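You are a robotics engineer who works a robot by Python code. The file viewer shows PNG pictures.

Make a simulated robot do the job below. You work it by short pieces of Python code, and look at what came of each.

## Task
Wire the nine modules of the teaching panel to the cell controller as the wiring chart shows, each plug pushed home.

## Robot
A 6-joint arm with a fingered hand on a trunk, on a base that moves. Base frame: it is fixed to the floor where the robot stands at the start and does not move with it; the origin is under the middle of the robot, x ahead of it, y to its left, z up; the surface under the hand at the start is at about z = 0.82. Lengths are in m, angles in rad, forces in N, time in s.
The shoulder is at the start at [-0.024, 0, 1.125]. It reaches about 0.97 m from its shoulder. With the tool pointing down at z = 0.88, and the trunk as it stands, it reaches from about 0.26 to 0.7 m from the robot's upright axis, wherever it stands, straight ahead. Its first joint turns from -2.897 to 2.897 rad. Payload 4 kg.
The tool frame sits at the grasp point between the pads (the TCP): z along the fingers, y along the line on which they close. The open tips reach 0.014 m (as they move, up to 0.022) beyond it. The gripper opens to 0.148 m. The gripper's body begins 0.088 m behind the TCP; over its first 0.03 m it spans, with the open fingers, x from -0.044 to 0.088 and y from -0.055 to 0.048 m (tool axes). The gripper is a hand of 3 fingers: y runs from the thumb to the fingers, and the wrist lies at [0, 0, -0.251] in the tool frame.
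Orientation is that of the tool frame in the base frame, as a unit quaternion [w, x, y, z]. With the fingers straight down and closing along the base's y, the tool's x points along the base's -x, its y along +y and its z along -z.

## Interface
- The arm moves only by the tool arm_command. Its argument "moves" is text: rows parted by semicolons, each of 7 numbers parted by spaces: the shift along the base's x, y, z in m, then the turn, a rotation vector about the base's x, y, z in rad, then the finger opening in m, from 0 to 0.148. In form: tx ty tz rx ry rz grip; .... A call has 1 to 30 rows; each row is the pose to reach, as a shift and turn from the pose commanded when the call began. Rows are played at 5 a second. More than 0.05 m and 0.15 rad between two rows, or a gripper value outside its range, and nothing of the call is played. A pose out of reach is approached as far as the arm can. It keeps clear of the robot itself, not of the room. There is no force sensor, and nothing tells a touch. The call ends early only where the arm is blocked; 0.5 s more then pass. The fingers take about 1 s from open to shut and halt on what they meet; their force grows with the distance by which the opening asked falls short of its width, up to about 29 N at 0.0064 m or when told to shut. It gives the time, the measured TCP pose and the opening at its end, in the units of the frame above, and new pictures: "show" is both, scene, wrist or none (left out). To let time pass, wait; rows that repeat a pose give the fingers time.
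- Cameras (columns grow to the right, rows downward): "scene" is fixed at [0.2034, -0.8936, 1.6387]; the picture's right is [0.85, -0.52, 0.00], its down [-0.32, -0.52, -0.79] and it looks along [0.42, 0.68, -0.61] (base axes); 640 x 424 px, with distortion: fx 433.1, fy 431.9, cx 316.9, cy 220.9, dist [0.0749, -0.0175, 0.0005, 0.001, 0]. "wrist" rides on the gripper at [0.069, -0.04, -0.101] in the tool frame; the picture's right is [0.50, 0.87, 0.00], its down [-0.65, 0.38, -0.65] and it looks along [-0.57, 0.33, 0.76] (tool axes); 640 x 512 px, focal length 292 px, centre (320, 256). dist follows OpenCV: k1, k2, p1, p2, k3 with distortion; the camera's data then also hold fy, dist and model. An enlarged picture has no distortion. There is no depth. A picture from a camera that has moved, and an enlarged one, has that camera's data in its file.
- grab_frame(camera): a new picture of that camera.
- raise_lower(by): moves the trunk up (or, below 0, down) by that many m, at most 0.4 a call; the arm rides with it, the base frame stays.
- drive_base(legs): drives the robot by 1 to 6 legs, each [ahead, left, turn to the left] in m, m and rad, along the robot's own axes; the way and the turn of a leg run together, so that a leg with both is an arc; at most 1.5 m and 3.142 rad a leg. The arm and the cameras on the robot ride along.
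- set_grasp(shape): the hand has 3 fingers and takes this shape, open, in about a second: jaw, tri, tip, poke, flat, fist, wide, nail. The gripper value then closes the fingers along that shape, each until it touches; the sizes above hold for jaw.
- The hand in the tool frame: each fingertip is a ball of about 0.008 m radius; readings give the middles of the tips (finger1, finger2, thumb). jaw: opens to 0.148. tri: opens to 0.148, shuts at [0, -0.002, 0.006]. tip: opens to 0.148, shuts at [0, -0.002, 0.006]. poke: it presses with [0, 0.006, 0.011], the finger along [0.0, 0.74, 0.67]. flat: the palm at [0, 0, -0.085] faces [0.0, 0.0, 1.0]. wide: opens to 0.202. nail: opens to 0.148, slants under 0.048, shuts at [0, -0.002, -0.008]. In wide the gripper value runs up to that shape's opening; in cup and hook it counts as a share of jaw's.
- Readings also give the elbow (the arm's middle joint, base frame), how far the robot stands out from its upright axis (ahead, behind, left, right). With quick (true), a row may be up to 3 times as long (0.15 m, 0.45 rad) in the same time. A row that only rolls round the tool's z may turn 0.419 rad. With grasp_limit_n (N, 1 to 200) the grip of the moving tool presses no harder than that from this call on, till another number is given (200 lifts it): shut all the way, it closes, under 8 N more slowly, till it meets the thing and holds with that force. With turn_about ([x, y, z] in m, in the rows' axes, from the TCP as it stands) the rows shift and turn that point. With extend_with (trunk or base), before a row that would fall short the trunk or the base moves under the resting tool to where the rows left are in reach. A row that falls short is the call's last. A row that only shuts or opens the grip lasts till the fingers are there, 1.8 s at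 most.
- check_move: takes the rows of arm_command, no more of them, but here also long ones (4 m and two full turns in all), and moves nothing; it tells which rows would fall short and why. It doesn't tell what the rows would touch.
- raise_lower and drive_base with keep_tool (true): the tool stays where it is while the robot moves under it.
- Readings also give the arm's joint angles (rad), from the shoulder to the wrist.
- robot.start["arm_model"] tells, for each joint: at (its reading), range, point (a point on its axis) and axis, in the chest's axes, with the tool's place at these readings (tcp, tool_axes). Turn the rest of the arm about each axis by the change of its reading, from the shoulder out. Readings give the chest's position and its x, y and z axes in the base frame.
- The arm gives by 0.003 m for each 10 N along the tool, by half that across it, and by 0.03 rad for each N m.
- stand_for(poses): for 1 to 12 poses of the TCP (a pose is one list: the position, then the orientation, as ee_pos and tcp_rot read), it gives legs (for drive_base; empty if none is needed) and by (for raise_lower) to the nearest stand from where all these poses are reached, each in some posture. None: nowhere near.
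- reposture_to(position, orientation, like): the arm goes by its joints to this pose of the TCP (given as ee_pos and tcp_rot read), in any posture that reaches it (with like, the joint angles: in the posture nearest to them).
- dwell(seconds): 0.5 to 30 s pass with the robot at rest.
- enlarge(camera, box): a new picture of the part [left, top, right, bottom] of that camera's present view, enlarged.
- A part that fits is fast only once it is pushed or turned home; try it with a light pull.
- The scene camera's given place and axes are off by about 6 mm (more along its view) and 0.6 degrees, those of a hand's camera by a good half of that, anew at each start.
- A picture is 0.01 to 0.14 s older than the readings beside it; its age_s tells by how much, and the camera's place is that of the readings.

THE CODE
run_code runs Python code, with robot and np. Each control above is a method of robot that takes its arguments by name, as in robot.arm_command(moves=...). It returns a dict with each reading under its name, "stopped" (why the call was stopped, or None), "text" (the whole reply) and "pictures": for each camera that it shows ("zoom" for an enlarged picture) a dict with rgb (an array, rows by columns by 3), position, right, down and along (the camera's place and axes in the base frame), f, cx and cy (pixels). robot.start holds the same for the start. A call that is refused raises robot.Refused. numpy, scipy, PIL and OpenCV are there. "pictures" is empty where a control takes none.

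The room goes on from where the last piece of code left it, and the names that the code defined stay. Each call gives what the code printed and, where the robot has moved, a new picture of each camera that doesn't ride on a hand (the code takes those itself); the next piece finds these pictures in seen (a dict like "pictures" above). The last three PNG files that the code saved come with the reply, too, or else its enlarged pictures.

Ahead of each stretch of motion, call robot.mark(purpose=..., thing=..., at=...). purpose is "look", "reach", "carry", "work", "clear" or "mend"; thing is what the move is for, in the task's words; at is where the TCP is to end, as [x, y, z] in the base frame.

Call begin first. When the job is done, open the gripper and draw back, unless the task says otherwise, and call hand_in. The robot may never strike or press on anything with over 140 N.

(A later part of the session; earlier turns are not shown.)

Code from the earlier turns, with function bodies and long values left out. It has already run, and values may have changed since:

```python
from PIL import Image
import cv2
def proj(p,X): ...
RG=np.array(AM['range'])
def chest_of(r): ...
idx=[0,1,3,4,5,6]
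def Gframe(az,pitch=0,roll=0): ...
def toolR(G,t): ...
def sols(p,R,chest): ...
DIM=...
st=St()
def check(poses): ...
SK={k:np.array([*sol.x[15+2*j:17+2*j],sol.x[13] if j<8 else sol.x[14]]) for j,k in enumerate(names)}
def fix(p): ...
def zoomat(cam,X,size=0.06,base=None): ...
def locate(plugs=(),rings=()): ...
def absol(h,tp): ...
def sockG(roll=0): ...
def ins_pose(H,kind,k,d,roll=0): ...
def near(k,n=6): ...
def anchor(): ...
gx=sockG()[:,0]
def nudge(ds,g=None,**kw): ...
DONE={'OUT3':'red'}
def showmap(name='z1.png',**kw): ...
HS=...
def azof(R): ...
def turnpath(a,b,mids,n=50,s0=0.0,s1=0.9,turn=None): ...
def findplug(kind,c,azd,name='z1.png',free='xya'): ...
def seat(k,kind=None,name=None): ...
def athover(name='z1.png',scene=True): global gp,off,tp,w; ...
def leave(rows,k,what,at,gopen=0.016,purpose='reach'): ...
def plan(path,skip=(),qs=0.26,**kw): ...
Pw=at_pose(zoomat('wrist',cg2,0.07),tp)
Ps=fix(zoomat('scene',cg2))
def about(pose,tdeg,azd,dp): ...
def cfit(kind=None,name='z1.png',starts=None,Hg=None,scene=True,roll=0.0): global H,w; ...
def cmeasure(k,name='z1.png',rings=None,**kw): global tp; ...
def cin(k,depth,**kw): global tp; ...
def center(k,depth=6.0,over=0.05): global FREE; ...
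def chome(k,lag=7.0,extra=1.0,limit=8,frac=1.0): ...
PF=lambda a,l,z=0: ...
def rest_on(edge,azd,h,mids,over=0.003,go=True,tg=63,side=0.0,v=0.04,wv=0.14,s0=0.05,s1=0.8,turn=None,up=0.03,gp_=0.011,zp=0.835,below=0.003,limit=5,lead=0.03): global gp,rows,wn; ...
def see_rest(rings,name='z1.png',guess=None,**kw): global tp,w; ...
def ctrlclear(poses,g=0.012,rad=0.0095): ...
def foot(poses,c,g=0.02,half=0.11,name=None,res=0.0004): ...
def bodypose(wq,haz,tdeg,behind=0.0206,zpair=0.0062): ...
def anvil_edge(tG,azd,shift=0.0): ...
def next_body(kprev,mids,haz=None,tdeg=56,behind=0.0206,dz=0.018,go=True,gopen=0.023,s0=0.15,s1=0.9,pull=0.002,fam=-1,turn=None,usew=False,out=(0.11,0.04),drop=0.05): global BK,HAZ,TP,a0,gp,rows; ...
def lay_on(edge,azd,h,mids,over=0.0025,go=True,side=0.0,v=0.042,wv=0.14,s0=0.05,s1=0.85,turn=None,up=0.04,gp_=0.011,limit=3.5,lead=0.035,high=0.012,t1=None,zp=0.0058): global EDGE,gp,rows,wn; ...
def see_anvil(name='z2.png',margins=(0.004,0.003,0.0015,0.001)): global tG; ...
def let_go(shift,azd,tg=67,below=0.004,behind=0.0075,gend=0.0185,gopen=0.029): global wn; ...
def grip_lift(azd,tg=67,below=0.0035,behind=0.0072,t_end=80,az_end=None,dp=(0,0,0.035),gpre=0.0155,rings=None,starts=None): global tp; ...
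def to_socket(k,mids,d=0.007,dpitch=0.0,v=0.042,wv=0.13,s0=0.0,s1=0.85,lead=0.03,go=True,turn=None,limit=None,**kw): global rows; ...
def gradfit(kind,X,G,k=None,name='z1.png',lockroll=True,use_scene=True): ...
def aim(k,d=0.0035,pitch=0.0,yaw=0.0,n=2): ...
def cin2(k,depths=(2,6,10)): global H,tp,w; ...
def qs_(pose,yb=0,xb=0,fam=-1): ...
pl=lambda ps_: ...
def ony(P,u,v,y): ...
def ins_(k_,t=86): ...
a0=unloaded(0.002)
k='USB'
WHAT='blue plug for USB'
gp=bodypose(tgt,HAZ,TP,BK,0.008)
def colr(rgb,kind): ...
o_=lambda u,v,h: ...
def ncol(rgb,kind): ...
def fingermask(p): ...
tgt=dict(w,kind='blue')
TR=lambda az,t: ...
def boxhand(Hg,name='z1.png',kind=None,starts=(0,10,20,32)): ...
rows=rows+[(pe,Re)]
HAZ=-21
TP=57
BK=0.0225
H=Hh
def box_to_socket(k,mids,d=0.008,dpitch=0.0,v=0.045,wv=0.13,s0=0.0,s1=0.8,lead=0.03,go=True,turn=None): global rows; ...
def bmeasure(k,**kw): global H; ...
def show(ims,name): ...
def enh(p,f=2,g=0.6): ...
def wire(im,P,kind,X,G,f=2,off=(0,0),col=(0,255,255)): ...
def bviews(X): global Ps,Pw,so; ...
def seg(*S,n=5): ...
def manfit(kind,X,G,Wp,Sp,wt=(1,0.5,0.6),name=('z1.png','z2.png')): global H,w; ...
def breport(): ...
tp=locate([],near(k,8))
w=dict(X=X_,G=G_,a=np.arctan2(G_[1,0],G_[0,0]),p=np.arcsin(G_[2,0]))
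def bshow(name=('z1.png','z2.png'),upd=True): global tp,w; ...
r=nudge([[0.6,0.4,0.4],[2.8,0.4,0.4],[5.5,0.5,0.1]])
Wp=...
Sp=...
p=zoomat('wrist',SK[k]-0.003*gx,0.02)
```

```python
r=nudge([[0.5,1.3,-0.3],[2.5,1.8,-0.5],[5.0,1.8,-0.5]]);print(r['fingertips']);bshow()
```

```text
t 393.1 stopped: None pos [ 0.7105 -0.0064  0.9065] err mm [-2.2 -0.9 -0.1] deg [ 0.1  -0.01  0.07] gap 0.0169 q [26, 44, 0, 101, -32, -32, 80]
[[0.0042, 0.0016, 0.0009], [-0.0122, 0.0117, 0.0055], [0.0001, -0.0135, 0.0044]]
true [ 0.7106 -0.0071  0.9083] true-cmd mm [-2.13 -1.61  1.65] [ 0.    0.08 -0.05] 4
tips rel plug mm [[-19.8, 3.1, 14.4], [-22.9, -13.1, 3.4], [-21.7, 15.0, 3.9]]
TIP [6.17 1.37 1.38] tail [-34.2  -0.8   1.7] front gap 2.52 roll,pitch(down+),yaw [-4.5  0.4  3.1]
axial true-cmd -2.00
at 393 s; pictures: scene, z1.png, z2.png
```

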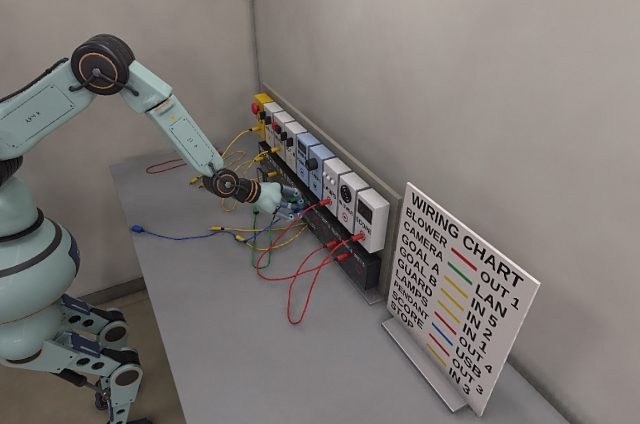

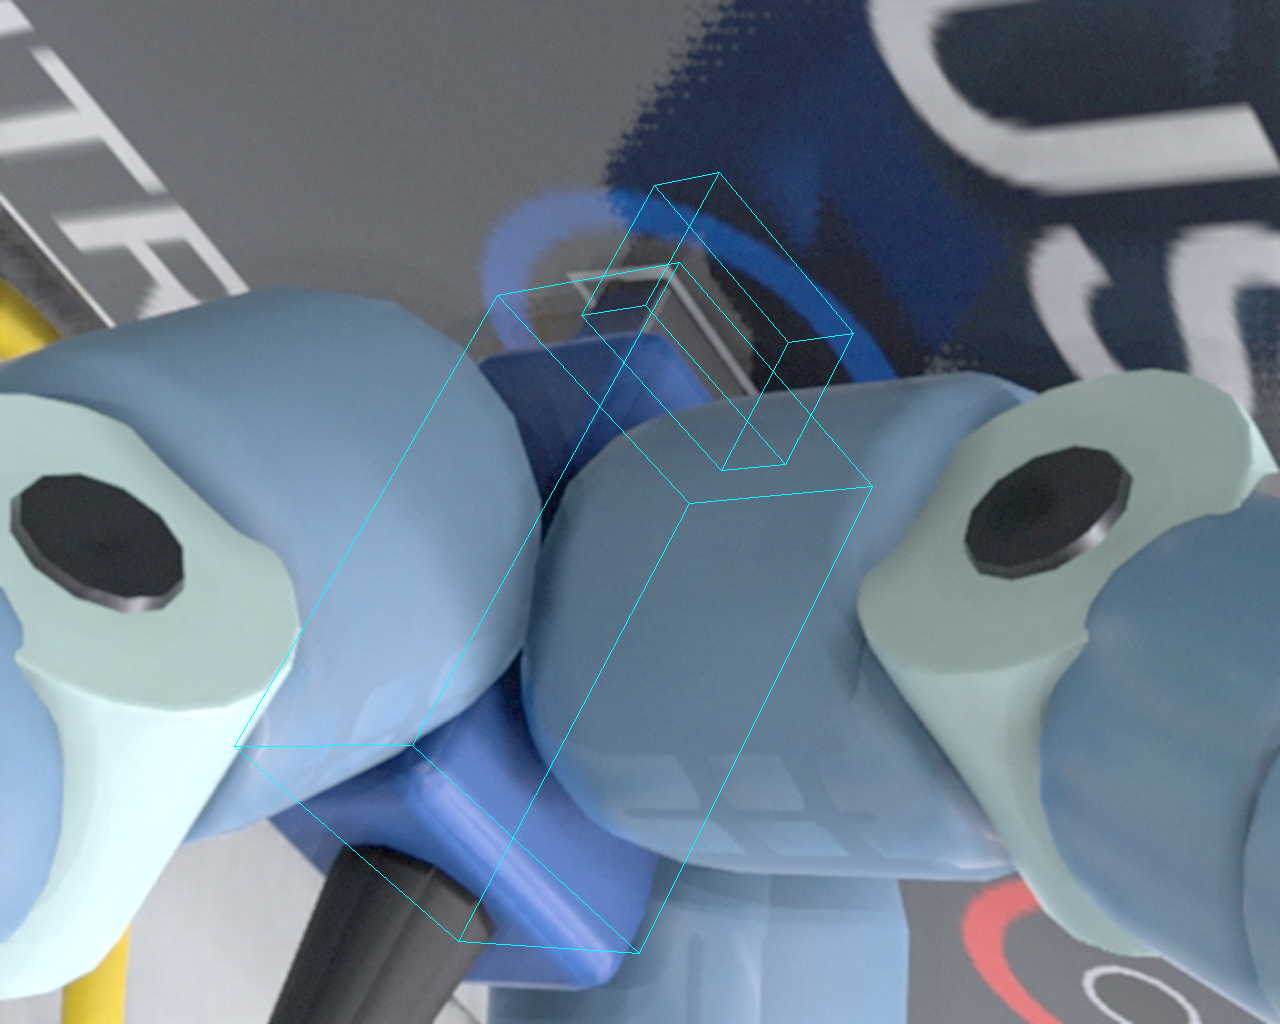

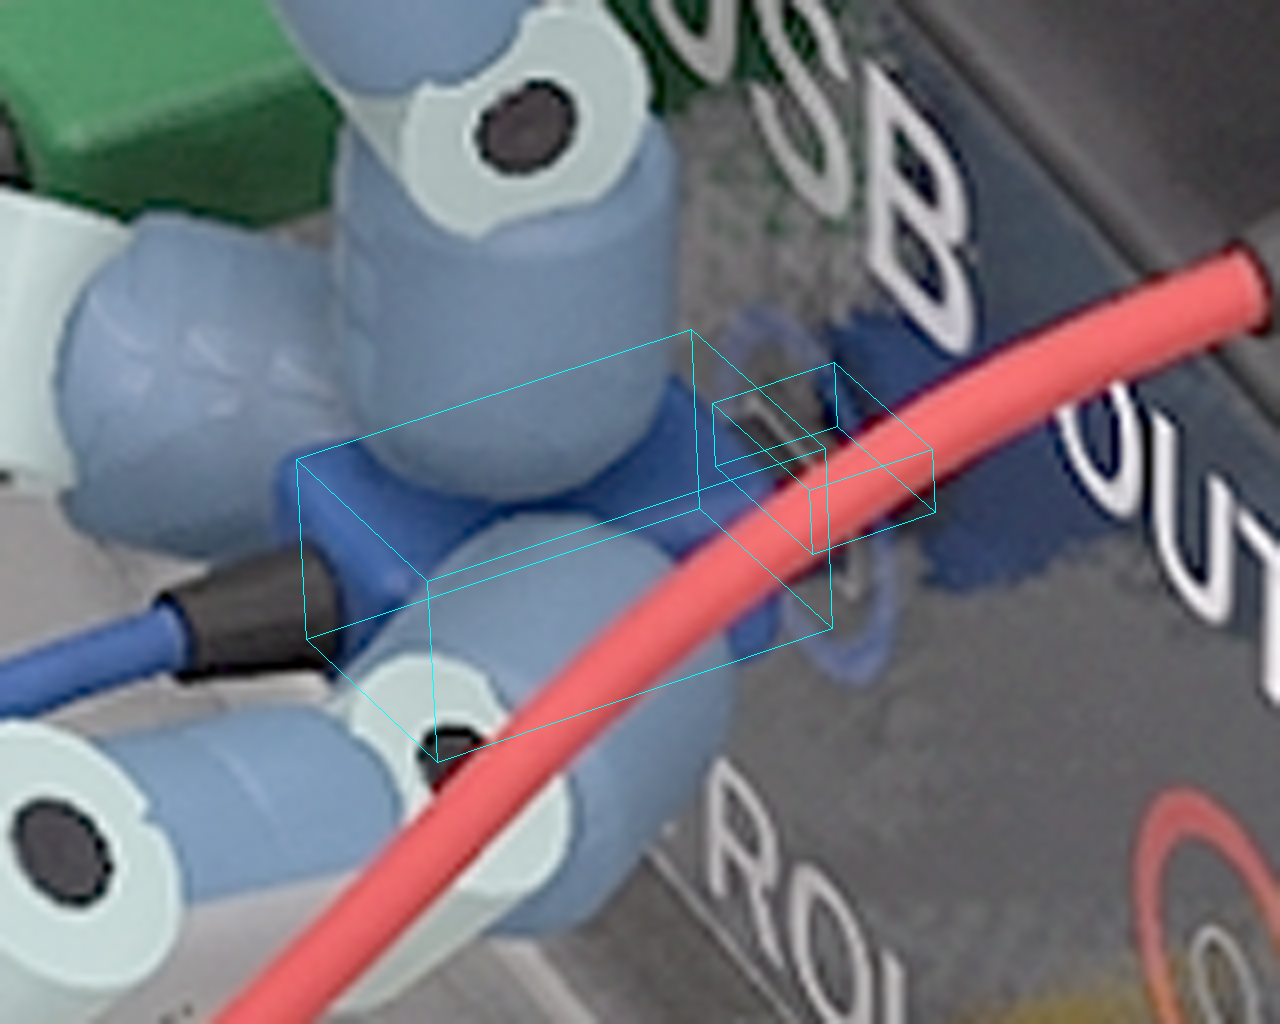

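```python
Wp=[np.r_[seg((495,357),(645,334),(675,345),(712,395),(275,822),(322,872),(475,983),(590,987),(628,945),(655,865))],seg((585,328),(603,297)),np.zeros((0,2))]
Sp=[seg((295,453),(340,438),(275,485),(277,540),(680,378),(720,412),(778,600),(776,635),(735,658),(765,651),(325,678),(345,700)),np.zeros((0,2)),np.zeros((0,2))]
Sp[0]=Sp[0][:-5]
manfit('blue',w['X']-0.003*gx,sockG(),Wp,Sp)
p=zoomat('wrist',SK[k]-0.003*gx,0.02);Image.fromarray(enh(p)).save('z2.png')
```

```text
res 0.16 max 0.55 sd [0.1  0.22 0.21] [2.2 0.6 0.7]
tips rel plug mm [[-17.8, 3.4, 14.0], [-19.5, -13.3, 3.4], [-19.9, 14.8, 2.9]]
TIP [ 3.38 -0.05  0.69] tail [-37.    0.1   2.7] front gap 5.31 roll,pitch(down+),yaw [-2.3  2.8 -0.2]
at 393 s; pictures: z1.png, z2.png
```

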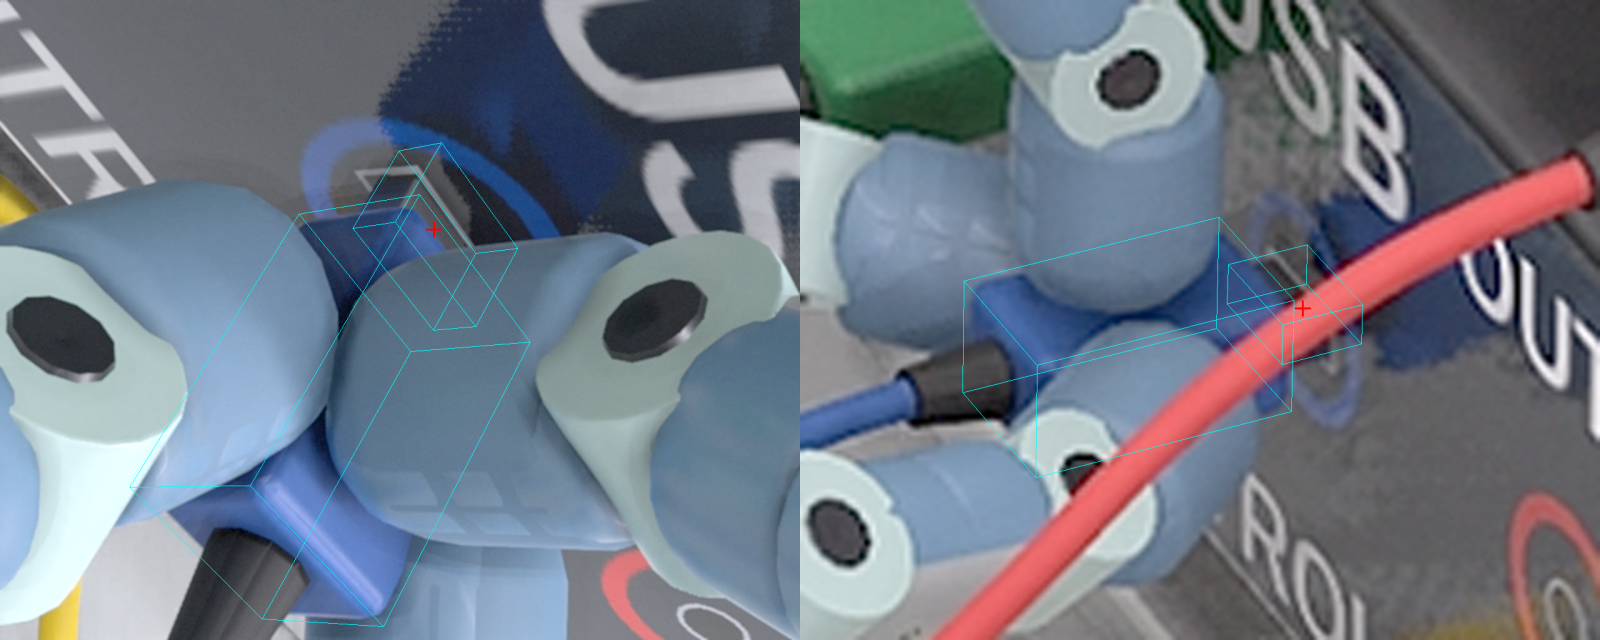

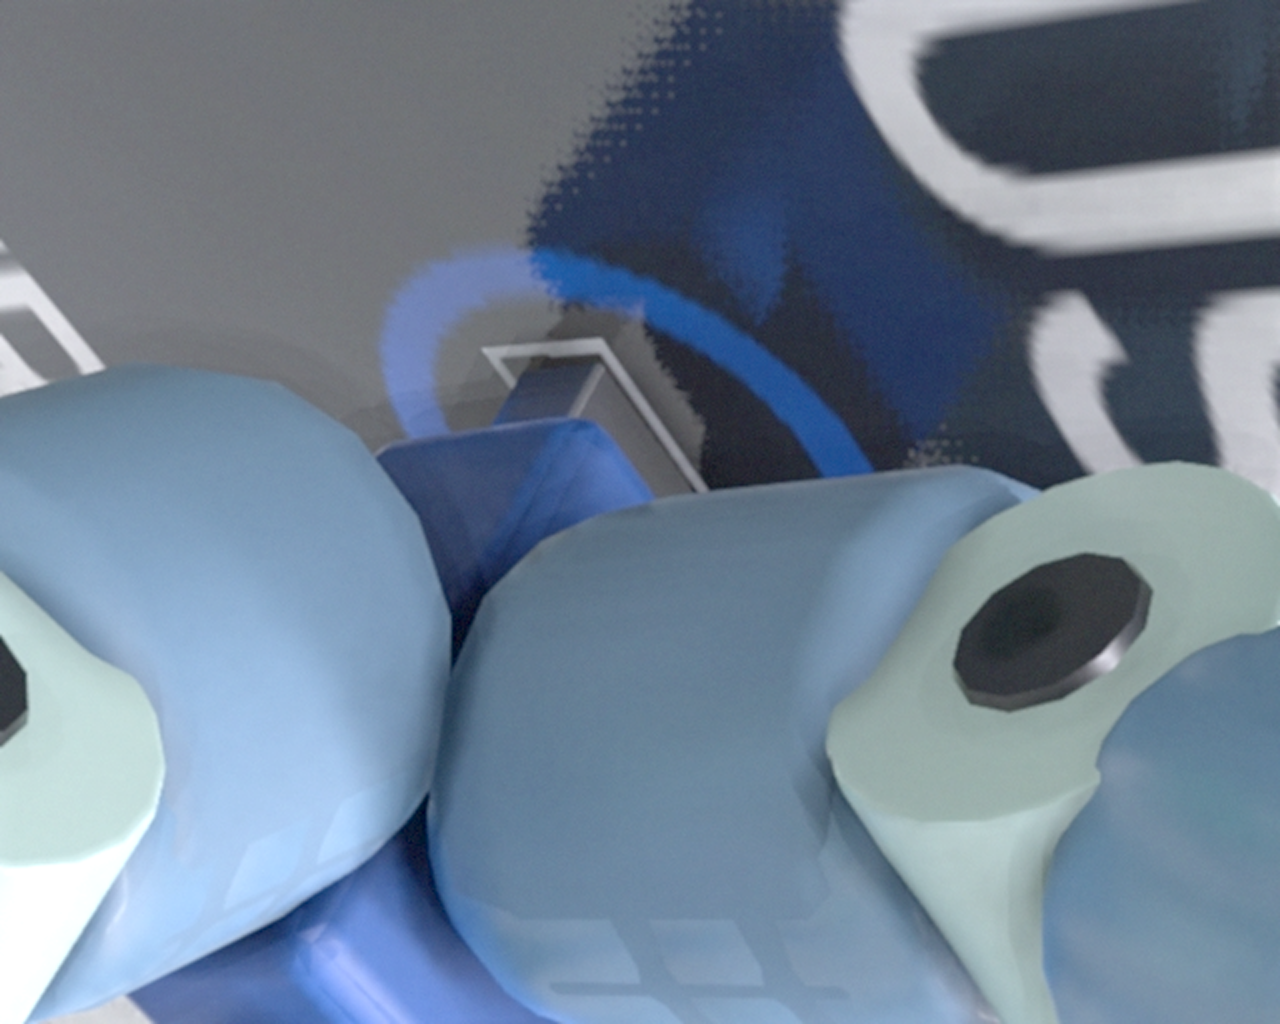

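```python
st.g=0.009
r=nudge([[0.3,0,-0.8],[2.5,0.2,-1.8],[5,0.4,-2.2],[7.5,0.6,-2.2]],grasp_limit_n=14);print(r['fingertips']);bshow()
```

```text
t 394.2 stopped: None pos [ 0.7158 -0.0081  0.9075] err mm [-4.4 -2.7  3.1] deg [-0.1  -0.05 -0.04] gap 0.0168 q [26, 45, 0, 100, -32, -31, 80]
[[0.0031, 0.0022, -0.0001], [-0.0122, 0.0112, 0.0053], [0.0001, -0.0135, 0.0044]]
true [ 0.7164 -0.0078  0.9074] true-cmd mm [-3.76 -2.37  3.  ] [-0.06 -0.07 -0.07] 3
tips rel plug mm [[-19.0, 2.4, 13.9], [-19.8, -12.9, 3.3], [-19.9, 14.8, 2.9]]
TIP [ 9.33 -0.36 -0.08] tail [-31.   -0.2   1.8] front gap -0.64 roll,pitch(down+),yaw [-2.4  2.7 -0.2]
axial true-cmd -3.58
at 394 s; pictures: scene, z1.png, z2.png
```

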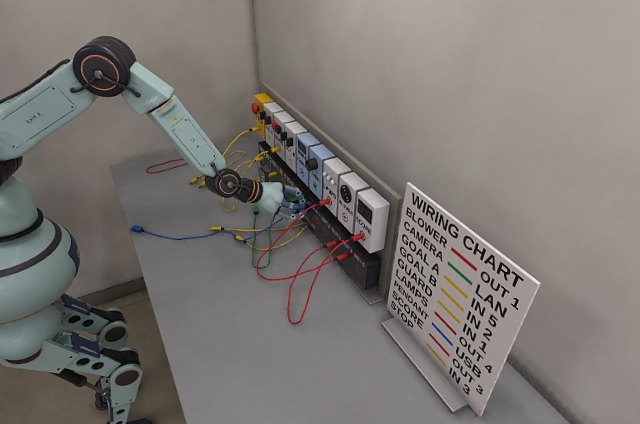

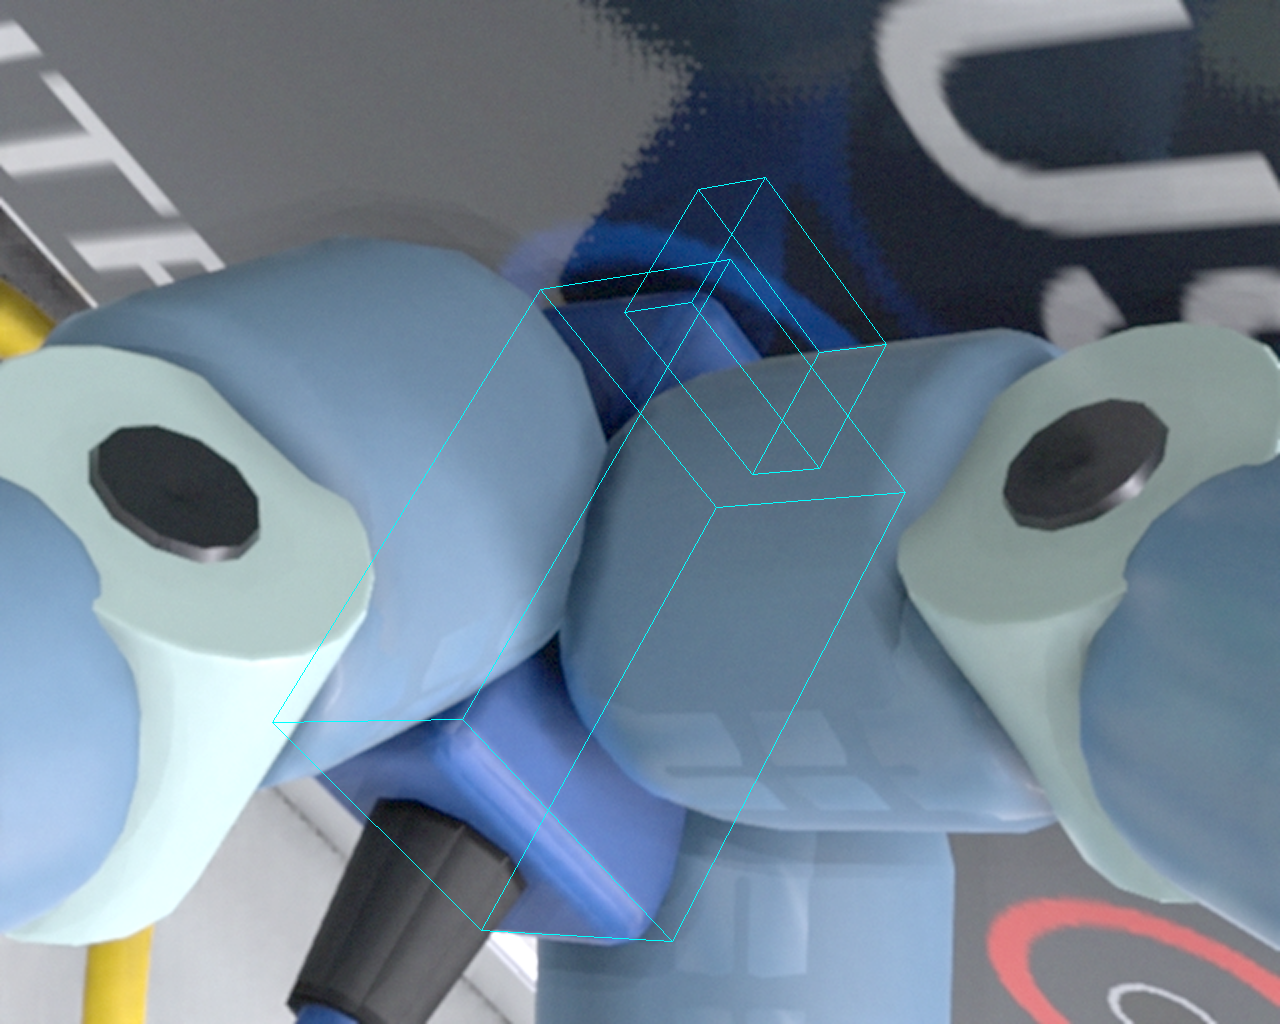

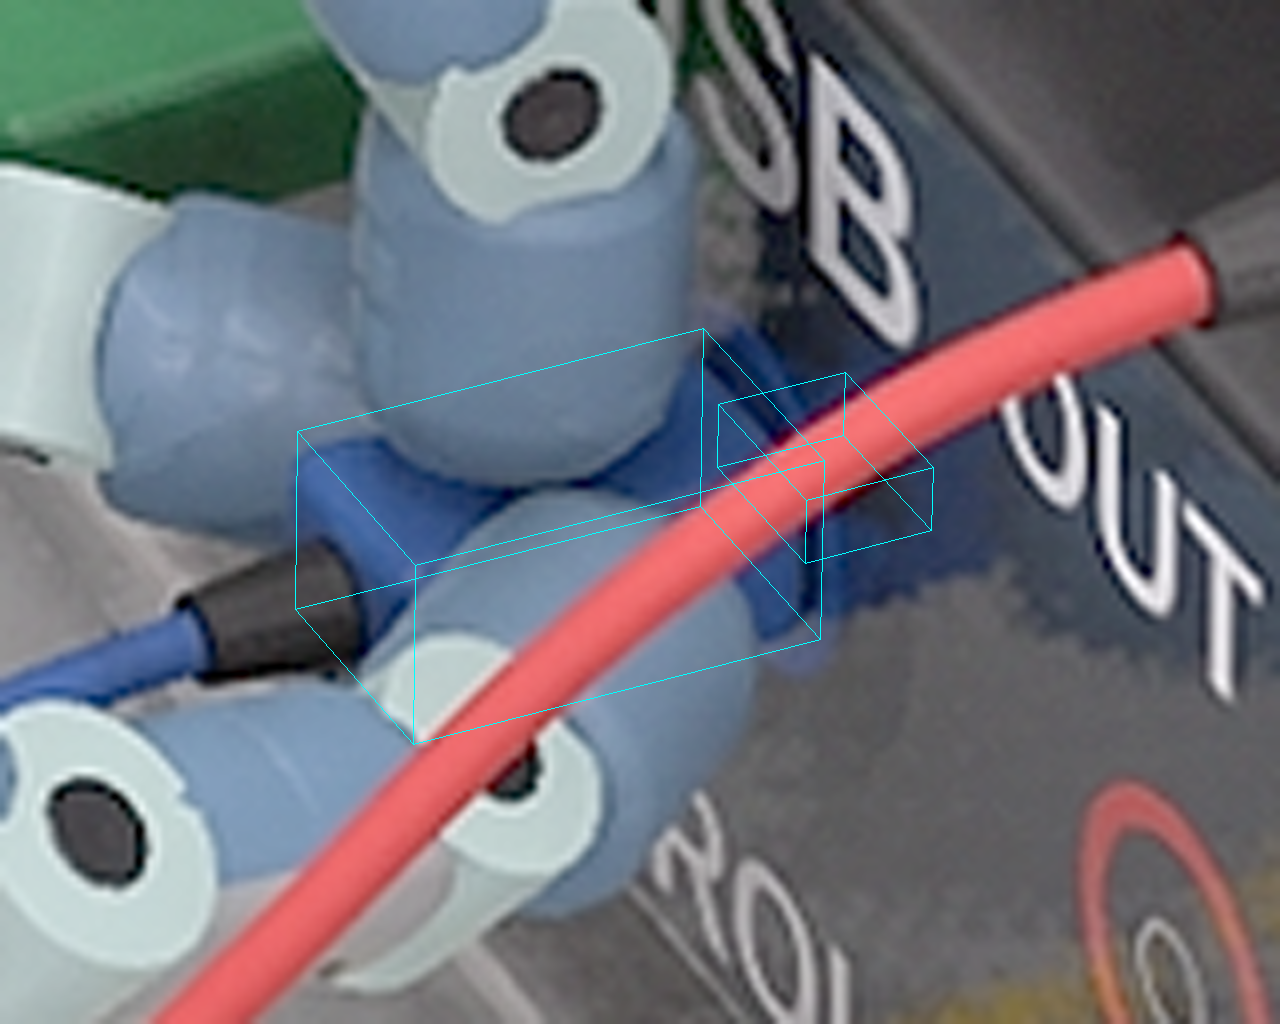

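```python
r=nudge([[2,0.5,-1.0],[4,1.0,-2.0]],grasp_limit_n=18);print(r['fingertips']);bshow()
```

```text
t 395.1 stopped: None pos [ 0.7159 -0.0068  0.9062] err mm [-8.4 -2.1  3.8] deg [ 0.12 -0.17 -0.16] gap 0.0175 q [25, 45, 0, 99, -32, -31, 80]
[[0.0024, 0.0012, 0.0007], [-0.0122, 0.0112, 0.0053], [-0.0008, -0.0113, 0.0033]]
true [ 0.7176 -0.0078  0.9073] true-cmd mm [-6.65 -3.04  4.86] [-0.03 -0.15 -0.23] 3
tips rel plug mm [[-18.9, 2.9, 12.5], [-19.8, -12.9, 3.3], [-20.8, 12.4, 3.7]]
TIP [10.51 -0.31 -0.18] tail [-29.8  -0.    1.6] front gap -1.82 roll,pitch(down+),yaw [-2.3  2.6 -0.3]
axial true-cmd -6.41
at 395 s; pictures: scene, z1.png, z2.png
```

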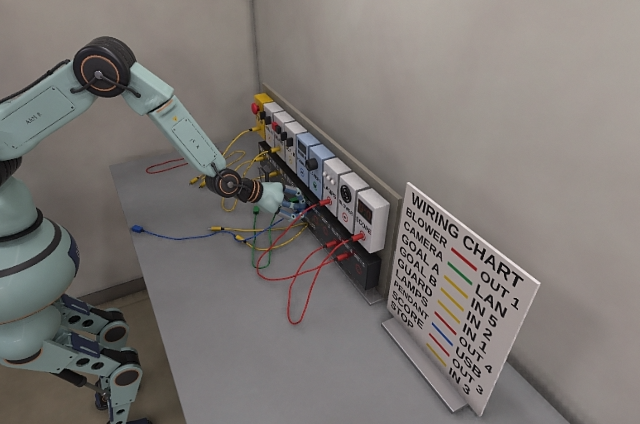

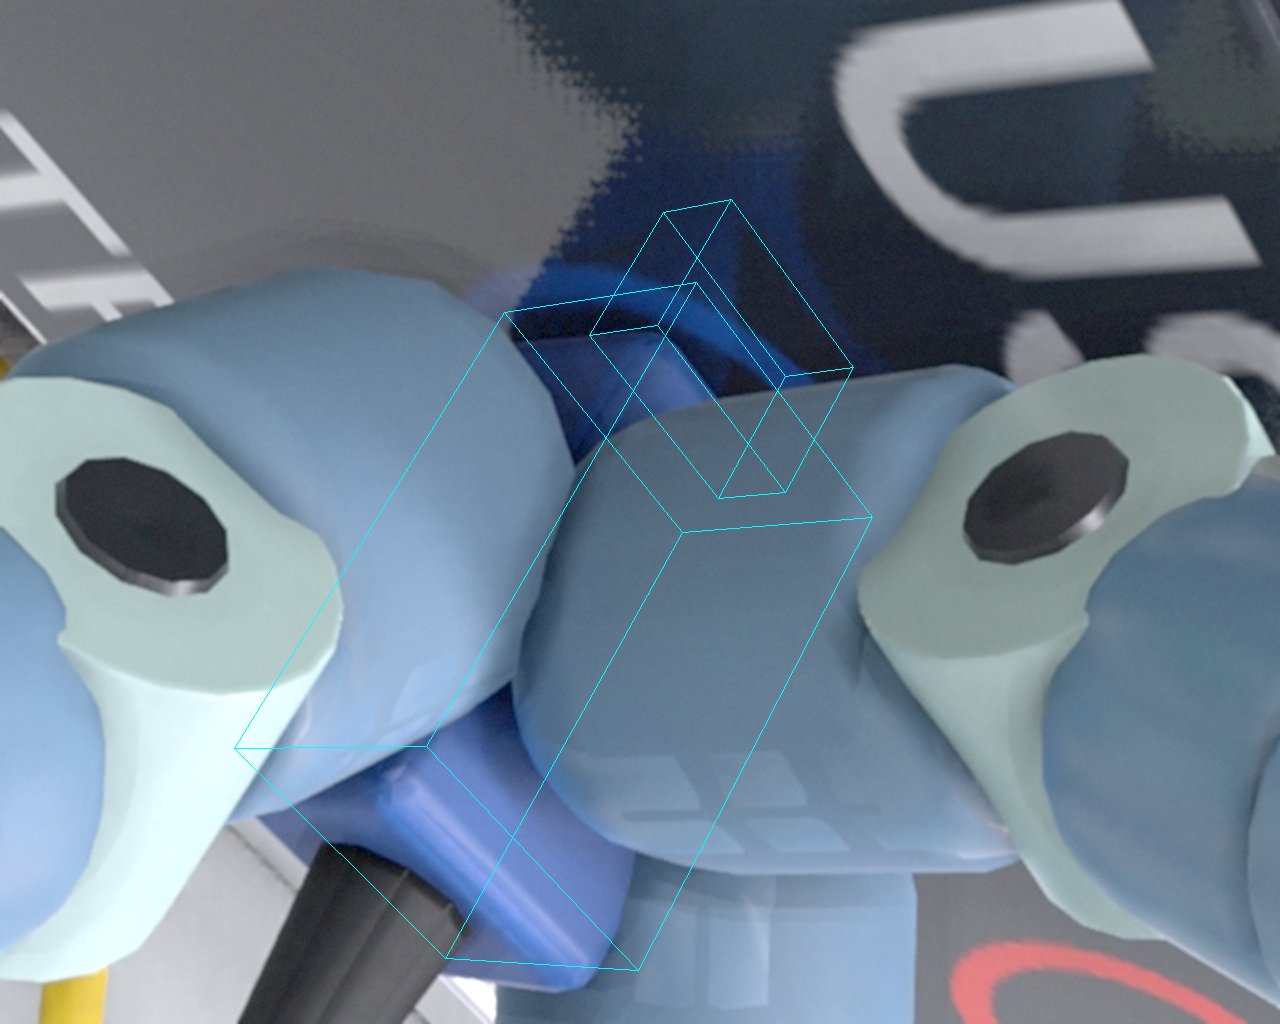

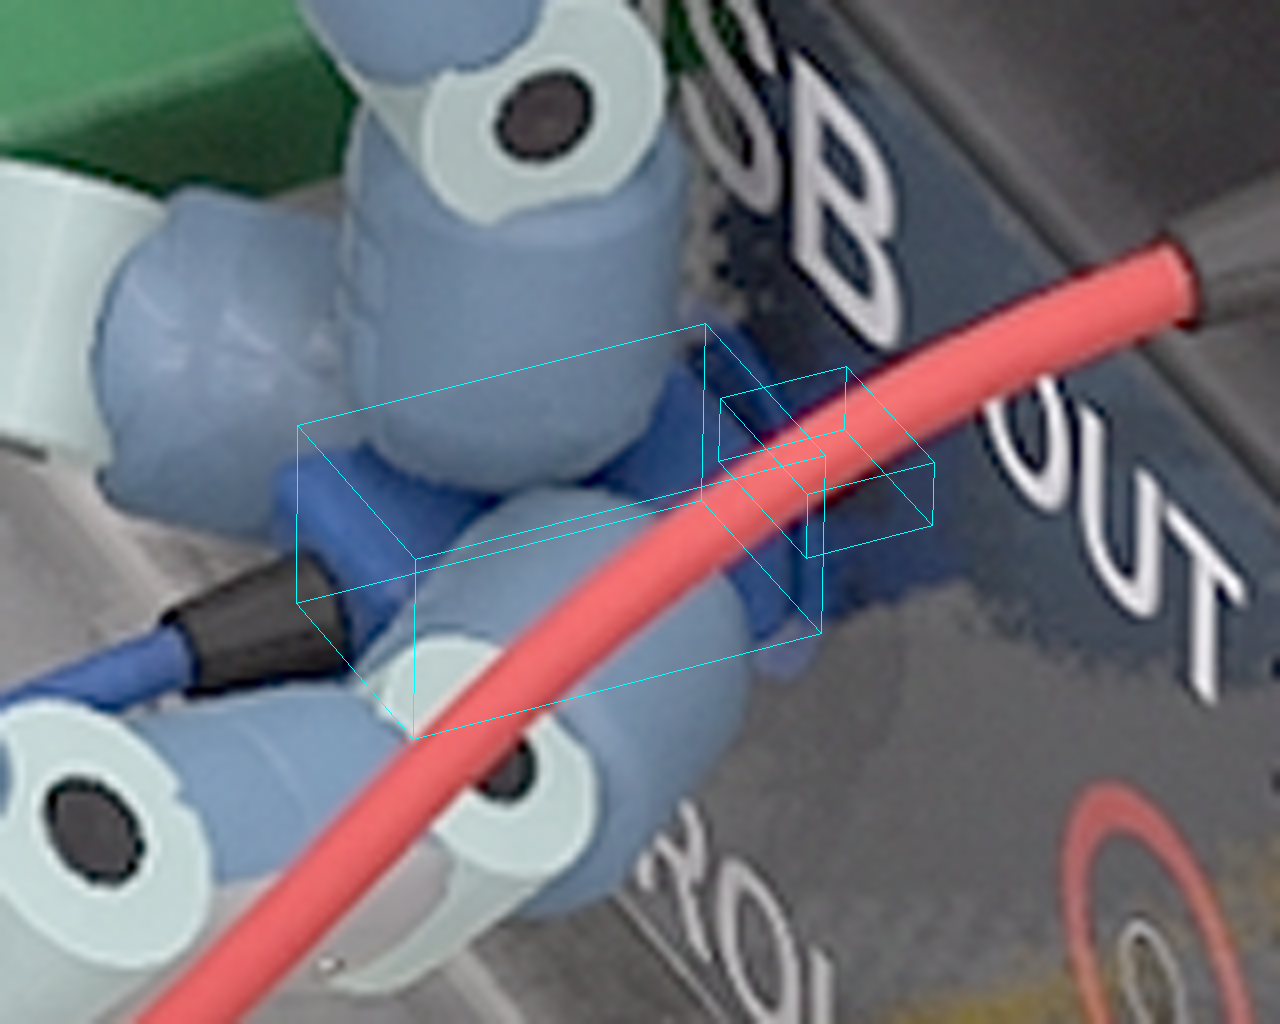

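```python
DONE['USB']='blue'
im,g=showmap('z1.png',x0=0.22,x1=0.85,y0=-0.25,y1=0.7)
print(im.shape)
```

```text
(630, 950, 3)
at 395 s; pictures: z1.png
```

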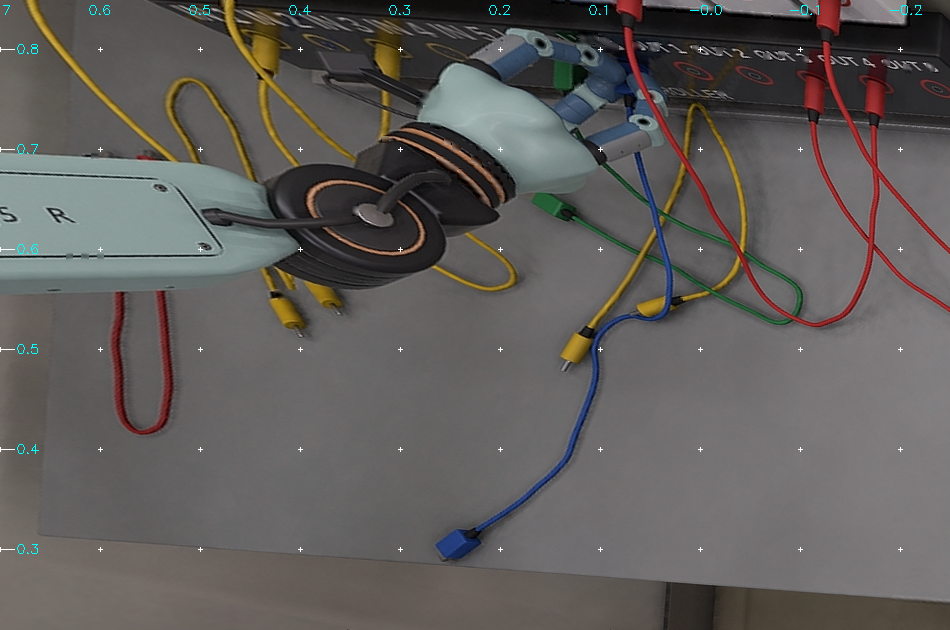

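```python
print(np.degrees(RG).round(0).tolist(),idx,HS)
tB=findplug('blue',(0.303,0.243),125,'z1.png');print(tB['X'],np.degrees(tB['a']))
print({k_:v for k_,v in st.r.items() if k_ not in('pictures','text')})
```

```text
[[-164.0, 164.0], [-84.0, 118.0], [0.0, 0.0], [2.0, 147.0], [-164.0, 164.0], [-115.0, 115.0], [-172.0, 172.0]] [0, 1, 3, 4, 5, 6] [(array([0.   , 0.   , 0.004]), 0.02, 'tips'), (array([ 0.0381,  0.022 , -0.038 ]), 0.012, 'knuckle'), (array([-0.0381,  0.022 , -0.038 ]), 0.012, 'knuckle'), (array([ 0.   , -0.044, -0.038]), 0.012, 'knuckle'), (array([ 0.026,  0.015, -0.016]), 0.011, 'knuckle'), (array([-0.026,  0.015, -0.016]), 0.011, 'knuckle'), (array([ 0.   , -0.03 , -0.016]), 0.011, 'knuckle'), (array([ 0.  ,  0.  , -0.11]), 0.048, 'palm'), (array([ 0.  ,  0.  , -0.17]), 0.042, 'flange'), (array([ 0.076, -0.044, -0.108]), 0.026, 'cam')]
blue front [0.2984 0.2534 0.8274] az 125.1 pitch -0.0 roll 0.0 res 0.16 [[87, 0, 12, 0]] sd mm [0.12 0.15 0.01] deg [0.  0.  0.4] {}
[0.2984 0.2534 0.8274] 125.09415434932737
{'stopped': None, 'time': 395.1, 'ee_pos': [0.7159, -0.0068, 0.9062], 'tcp_rot': [0.162, 0.864, 0.175, 0.444], 'finger_gap': 0.0175, 'shape': 'jaw', 'fingertips': [[0.0024, 0.0012, 0.0007], [-0.0122, 0.0112, 0.0053], [-0.0008, -0.0113, 0.0033]], 'joint angles': [0.445, 0.782, 0.0, 1.733, -0.555, -0.538, 1.393], 'elbow': [0.3369, 0.1257, 1.3284], "joints allow a turn about the tool's z of": [1.571, -4.363], 'trunk travel left (down, up)': [-0.275, 0.042], 'robot x, y, heading': [0.0744, 0.2477, -0.003], 'stands out': [0.663, 0.28, 0.351, 0.308], 'chest position': [0.0144, 0.2484, 1.1282], 'chest axes': [[0.9915, -0.0002, -0.1304], [0.0002, 1.0, -0.0002], [0.1304, 0.0001, 0.9915]]}
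at 395 s; pictures: z1.png
```

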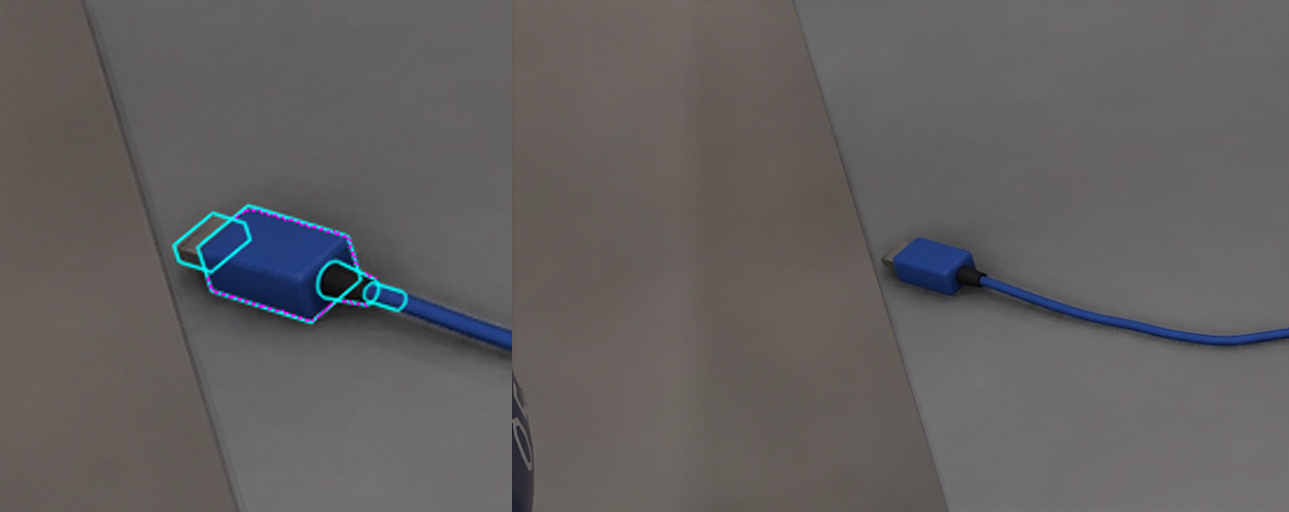

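```python
CH=chest_of(st.r)
def qq(pose,ch=None):
    S=[q for q in sols(*pose,ch or CH)]
    o=[]
    for q in S:
        m=np.degrees(np.minimum(q-RG[:,0],RG[:,1]-q)[idx].min());o.append((np.round(np.degrees(q[idx])).astype(int).tolist(),int(m)))
    return [x for x in o if x[1]>-12]
for az in(125,110,-55,-70):
    for T in(35,48,56):
        print('blueB',az,T,qq(bodypose(tB,az,T,0.016)))
for c in((0.42,0.06),(0.45,0.0),(0.45,0.1),(0.42,-0.05)):
    for az in(0,-30,-45,-60):
        print('anvil',c,az,[qq((np.r_[c,0.84+dz],toolR(Gframe(np.radians(az)),np.radians(T))))[:1] for T,dz in((50,0),(67,0),(78,0.035))])
    print('  pick',[qq((np.r_[c,0.83],toolR(Gframe(np.radians(az)),np.radians(54)))) for az in(45,75)])
```

```text
blueB 125 35 [([19, 35, 130, 33, 43, -116], 17), ([19, 35, 130, -147, -43, 64], 16)]
blueB 125 48 [([23, 43, 121, 31, 57, -117], 25), ([23, 43, 121, -149, -57, 63], 14)]
blueB 125 56 [([24, 48, 116, 30, 66, -117], 31), ([24, 48, 116, -150, -66, 63], 14)]
blueB 110 35 [([24, 34, 134, 45, 40, -118], 12), ([24, 34, 134, -135, -40, 62], 12)]
blueB 110 48 [([28, 42, 126, 42, 54, -119], 20), ([28, 42, 126, -138, -54, 61], 20)]
blueB 110 56 [([30, 47, 122, 40, 62, -120], 25), ([30, 47, 122, -140, -62, 60], 24)]
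blueB -55 35 [([-29, 34, 156, -114, 43, -96], -8), ([-29, 34, 156, 66, -43, 84], -8)]
blueB -55 48 [([-40, 44, 153, -103, 54, -91], -5), ([-40, 44, 153, 77, -54, 89], -5)]
blueB -55 56 [([-45, 50, 150, -95, 60, -90], -2), ([-45, 50, 150, 85, -60, 90], -2)]
blueB -70 35 [([-29, 33, 150, -94, 38, -103], -2), ([-29, 33, 150, 86, -38, 76], -2)]
blueB -70 48 [([-38, 42, 146, -84, 50, -101], 1), ([-38, 42, 146, 96, -50, 79], 1)]
blueB -70 56 [([-42, 47, 142, -79, 56, -101], 4), ([-42, 47, 142, 101, -56, 79], 4)]
anvil (0.42, 0.06) 0 [[([44, 43, 145, -41, -63, 54], 2)], [([48, 57, 143, -46, -88, 45], 4)], [([51, 60, 143, -51, -100, 42], 4)]]
anvil (0.42, 0.06) -30 [[([22, 42, 150, 4, -69, 66], -3)], [([20, 59, 149, 8, -101, 68], -2)], [([19, 62, 149, 11, -116, 70], -2)]]
anvil (0.42, 0.06) -45 [[([12, 41, 148, 27, -63, 71], 0)], [([6, 56, 146, 35, -90, 79], 0)], [([4, 59, 146, 41, -103, 82], 0)]]
anvil (0.42, 0.06) -60 [[([4, 40, 142, -131, 56, -110], 4)], [([-2, 53, 140, -123, 78, -102], 7)], [([-5, 55, 139, -117, 89, -100], 7)]]
  pick [[([53, 49, 119, 79, 61, -113], 27), ([53, 49, 119, -101, -61, 67], 27)], [([49, 54, 100, 50, 71, -104], 43), ([49, 54, 100, -130, -71, 76], 34)]]
anvil (0.45, 0.0) 0 [[([47, 43, 134, -49, -56, 63], 12)], [([51, 55, 133, -50, -79, 54], 13)], [([53, 57, 133, -53, -92, 52], 13)]]
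anvil (0.45, 0.0) -30 [[([31, 41, 142, -4, -60, 64], 5)], [([30, 55, 142, -1, -90, 63], 5)], [([30, 58, 143, -1, -105, 64], 4)]]
anvil (0.45, 0.0) -45 [[([22, 41, 140, 19, -56, 67], 6)], [([18, 54, 140, 24, -85, 71], 6)], [([16, 56, 141, 28, -99, 73], 6)]]
anvil (0.45, 0.0) -60 [[([14, 40, 136, 43, -51, 65], 11)], [([9, 52, 135, 47, -75, 72], 12)], [([7, 54, 135, 51, -87, 74], 12)]]
  pick [[([55, 53, 106, 73, 64, -103], 40), ([55, 53, 106, -107, -64, 77], 40)], [([50, 60, 84, 47, 79, -97], 36), ([50, 60, 84, -133, -79, 83], 31)]]
anvil (0.45, 0.1) 0 [[([33, 42, 145, -31, -64, 56], 1)], [([37, 56, 144, -35, -91, 48], 2)], [([39, 60, 144, -40, -104, 45], 2)]]
anvil (0.45, 0.1) -30 [[([12, 41, 148, 14, -65, 67], 0)], [([8, 57, 147, 20, -96, 72], 0)], [([7, 60, 147, 24, -110, 75], 0)]]
anvil (0.45, 0.1) -45 [[([3, 40, 144, 37, -59, 69], 3)], [([-3, 54, 142, 44, -84, 77], 4)], [([-6, 57, 142, 50, -96, 80], 4)]]
anvil (0.45, 0.1) -60 [[([-3, 40, 137, -120, 53, -115], 9)], [([-9, 52, 135, -115, 74, -107], 12)], [([-12, 54, 134, -110, 85, -106], 12)]]
  pick [[([46, 48, 121, 86, 60, -114], 25), ([46, 48, 121, -94, -60, 66], 25)], [([43, 53, 102, 55, 69, -103], 45), ([43, 53, 102, -125, -69, 77], 39)]]
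anvil (0.42, -0.05) 0 [[([56, 44, 130, -59, -55, 66], 16)], [([61, 55, 129, -60, -77, 56], 18)], [([63, 57, 129, -62, -88, 54], 18)]]
anvil (0.42, -0.05) -30 [[([42, 42, 140, -14, -59, 64], 6)], [([43, 56, 141, -13, -89, 60], 6)], [([43, 58, 141, -14, -104, 59], 5)]]
anvil (0.42, -0.05) -45 [[([33, 41, 141, 8, -57, 67], 6)], [([30, 55, 141, 13, -88, 69], 6)], [([29, 57, 142, 15, -102, 70], 5)]]
anvil (0.42, -0.05) -60 [[([24, 41, 137, -149, 53, -113], 9)], [([19, 53, 137, 37, -79, 73], 9)], [([17, 55, 138, 41, -91, 75], 9)]]
  pick [[([61, 55, 100, 66, 67, -100], 46), ([61, 55, 100, -114, -67, 80], 46)], [([55, 63, 78, 43, 83, -97], 31), ([56, 63, 78, -137, -83, 83], 26)]]
at 395 s; pictures: none, as the robot has not moved
```

```python
tgt=dict(tB,kind='blue');WHAT='free blue plug'
def next_body2(kprev,mids,a0_,haz=None,tdeg=56,behind=0.0206,dz=0.018,go=True,gopen=0.023,s0=0.15,s1=0.9,turn=None,out=(0.11,0.04),drop=0.05,zp=0.0058):
    global gp,a0,rows,BK,HAZ,TP
    HAZ=np.degrees(tgt['a']) if haz is None else haz;BK=behind;TP=tdeg
    gp=bodypose(tgt,HAZ,TP,BK,zp);hov=(gp[0]+[0,0,dz],gp[1]);a0=a0_
    M=[a0[0]-0.06*gx+[0,0,0.015],a0[0]-out[0]*gx+[0,0,out[1]]]+[np.array(m) for m in mids]+[hov[0]+[0,0,drop]]
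    rows=plan(turnpath(a0,hov,M,s0=s0,s1=s1,turn=turn),skip=[kprev])
    c_=check([a0]+rows).split('\n')[0];print(c_)
    if not go or 'every row' not in c_: print([np.round(p_,3).tolist()+[int(np.degrees(azof(R_)))] for p_,R_ in rows]);return
    leave(rows,kprev,WHAT,gp[0],gopen=gopen);return True
A0=(tp[0]-np.array([0.0002,-0.0007,0.0004])-0.0042*gx,st.R.copy());print(A0[0]-st.p)
next_body2('USB',[(0.50,0.03,0.97),(0.40,0.12,0.95)],A0,tdeg=54,behind=0.017,go=False,s0=0.12,s1=0.88)
```

```text
[-0.011  -0.002   0.0045]
q start [26, 44, 0, 100, -32, -31, 80] end [24, 44, 0, 118, -150, -65, 64] min|q6| 31 limit margin 11 ikerr 0.0000
clear {'panel': (-0.0, 'tips', 0.0), 'board': (0.04, 'tips', 0.0), 'knobs': (0.058, 'cam', 0.0), 'plugs': (0.006, 'knuckle', 0.0), 'table': (0.049, 'palm', 1.0)}
22 rows
every row is in reach
[[0.695, -0.005, 0.912, -8], [0.662, -0.002, 0.922, -5], [0.64, 0.002, 0.928, 1], [0.621, 0.007, 0.933, 8], [0.602, 0.013, 0.938, 15], [0.584, 0.019, 0.941, 23], [0.566, 0.027, 0.943, 30], [0.548, 0.035, 0.945, 37], [0.53, 0.044, 0.946, 45], [0.512, 0.055, 0.947, 52], [0.494, 0.066, 0.946, 59], [0.475, 0.079, 0.945, 67], [0.457, 0.092, 0.943, 74], [0.438, 0.107, 0.939, 81], [0.419, 0.123, 0.935, 89], [0.4, 0.14, 0.93, 96], [0.381, 0.158, 0.922, 103], [0.362, 0.178, 0.914, 110], [0.343, 0.199, 0.902, 118], [0.324, 0.221, 0.886, 124], [0.31, 0.238, 0.864, 125], [0.308, 0.24, 0.853, 125]]
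at 395 s; pictures: scene
```

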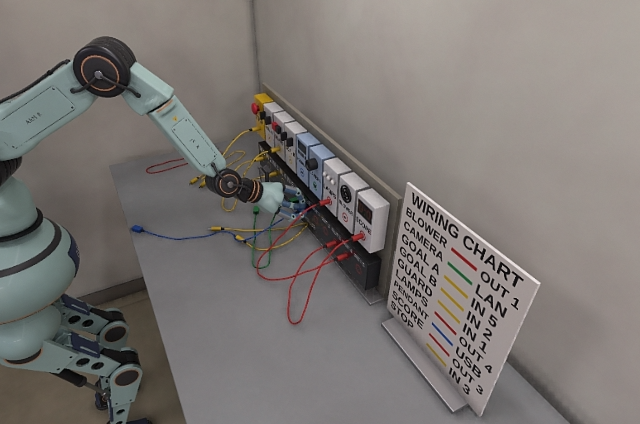

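```python
if next_body2('USB',[(0.50,0.03,0.97),(0.40,0.12,0.95)],A0,tdeg=54,behind=0.017,s0=0.12,s1=0.88):
    im=seat('USB');athover()
    Ps=fix(zoomat('scene',SK['USB']-0.012*gx));so=proj(Ps,SK['USB']-0.012*gx).astype(int)-[80,64]
    b_=cv2.resize(enh(Ps,1)[so[1]:so[1]+128,so[0]:so[0]+160],None,fx=8,fy=8,interpolation=cv2.INTER_CUBIC)
    Image.fromarray(wire(b_,Ps,'blue',SK['USB'],sockG(),8,so)).save('z2.png')
```

```text
q start [26, 44, 0, 100, -32, -31, 80] end [24, 44, 0, 118, -150, -65, 64] min|q6| 31 limit margin 11 ikerr 0.0000
clear {'panel': (-0.0, 'tips', 0.0), 'board': (0.04, 'tips', 0.0), 'knobs': (0.058, 'cam', 0.0), 'plugs': (0.006, 'knuckle', 0.0), 'table': (0.049, 'palm', 1.0)}
22 rows
every row is in reach
t 396.7 stopped: None pos [ 0.7157 -0.0088  0.9065] err mm [ 2.5 -2.  -0.4] deg [ 0.17 -0.22  0.27] gap 0.0154 q [26, 44, 0, 100, -33, -32, 80]
t 402.9 stopped: None pos [0.3074 0.2374 0.8536] err mm [-0.4 -2.6  0.5] deg [ 0.2  -0.02  0.33] gap 0.023 q [24, 44, 0, 118, -151, -65, 63]
USB front gap mm -0.50 [80, 0, 19, 0]
blue front [0.2956 0.2543 0.8274] az 127.0 pitch 0.0 roll 0.0 res 0.07 [[89, 0, 41, 0]] sd mm [0.1  0.11 0.01] deg [0.  0.  0.3] {}
blue front [0.2982 0.2522 0.8274] az 126.6 pitch 0.0 roll 0.0 res 0.03 [[37, 0, 0, 0]] sd mm [0.22 0.18 0.01] deg [0.  0.  0.7] {}
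blue front [0.2977 0.2526 0.8274] az 127.1 pitch 0.0 roll -0.0 res 0.07 [[85, 0, 41, 0]] sd mm [0.1  0.12 0.01] deg [0.  0.  0.3] {}
true-cmd [ 1.6 -2.7 -0.7]
tips rel plug mm [[-4.2, -1.2, 36.9], [-21.0, -16.0, 13.5], [-19.5, 16.4, 13.4]]
at 403 s; pictures: scene, z1.png, z2.png
```

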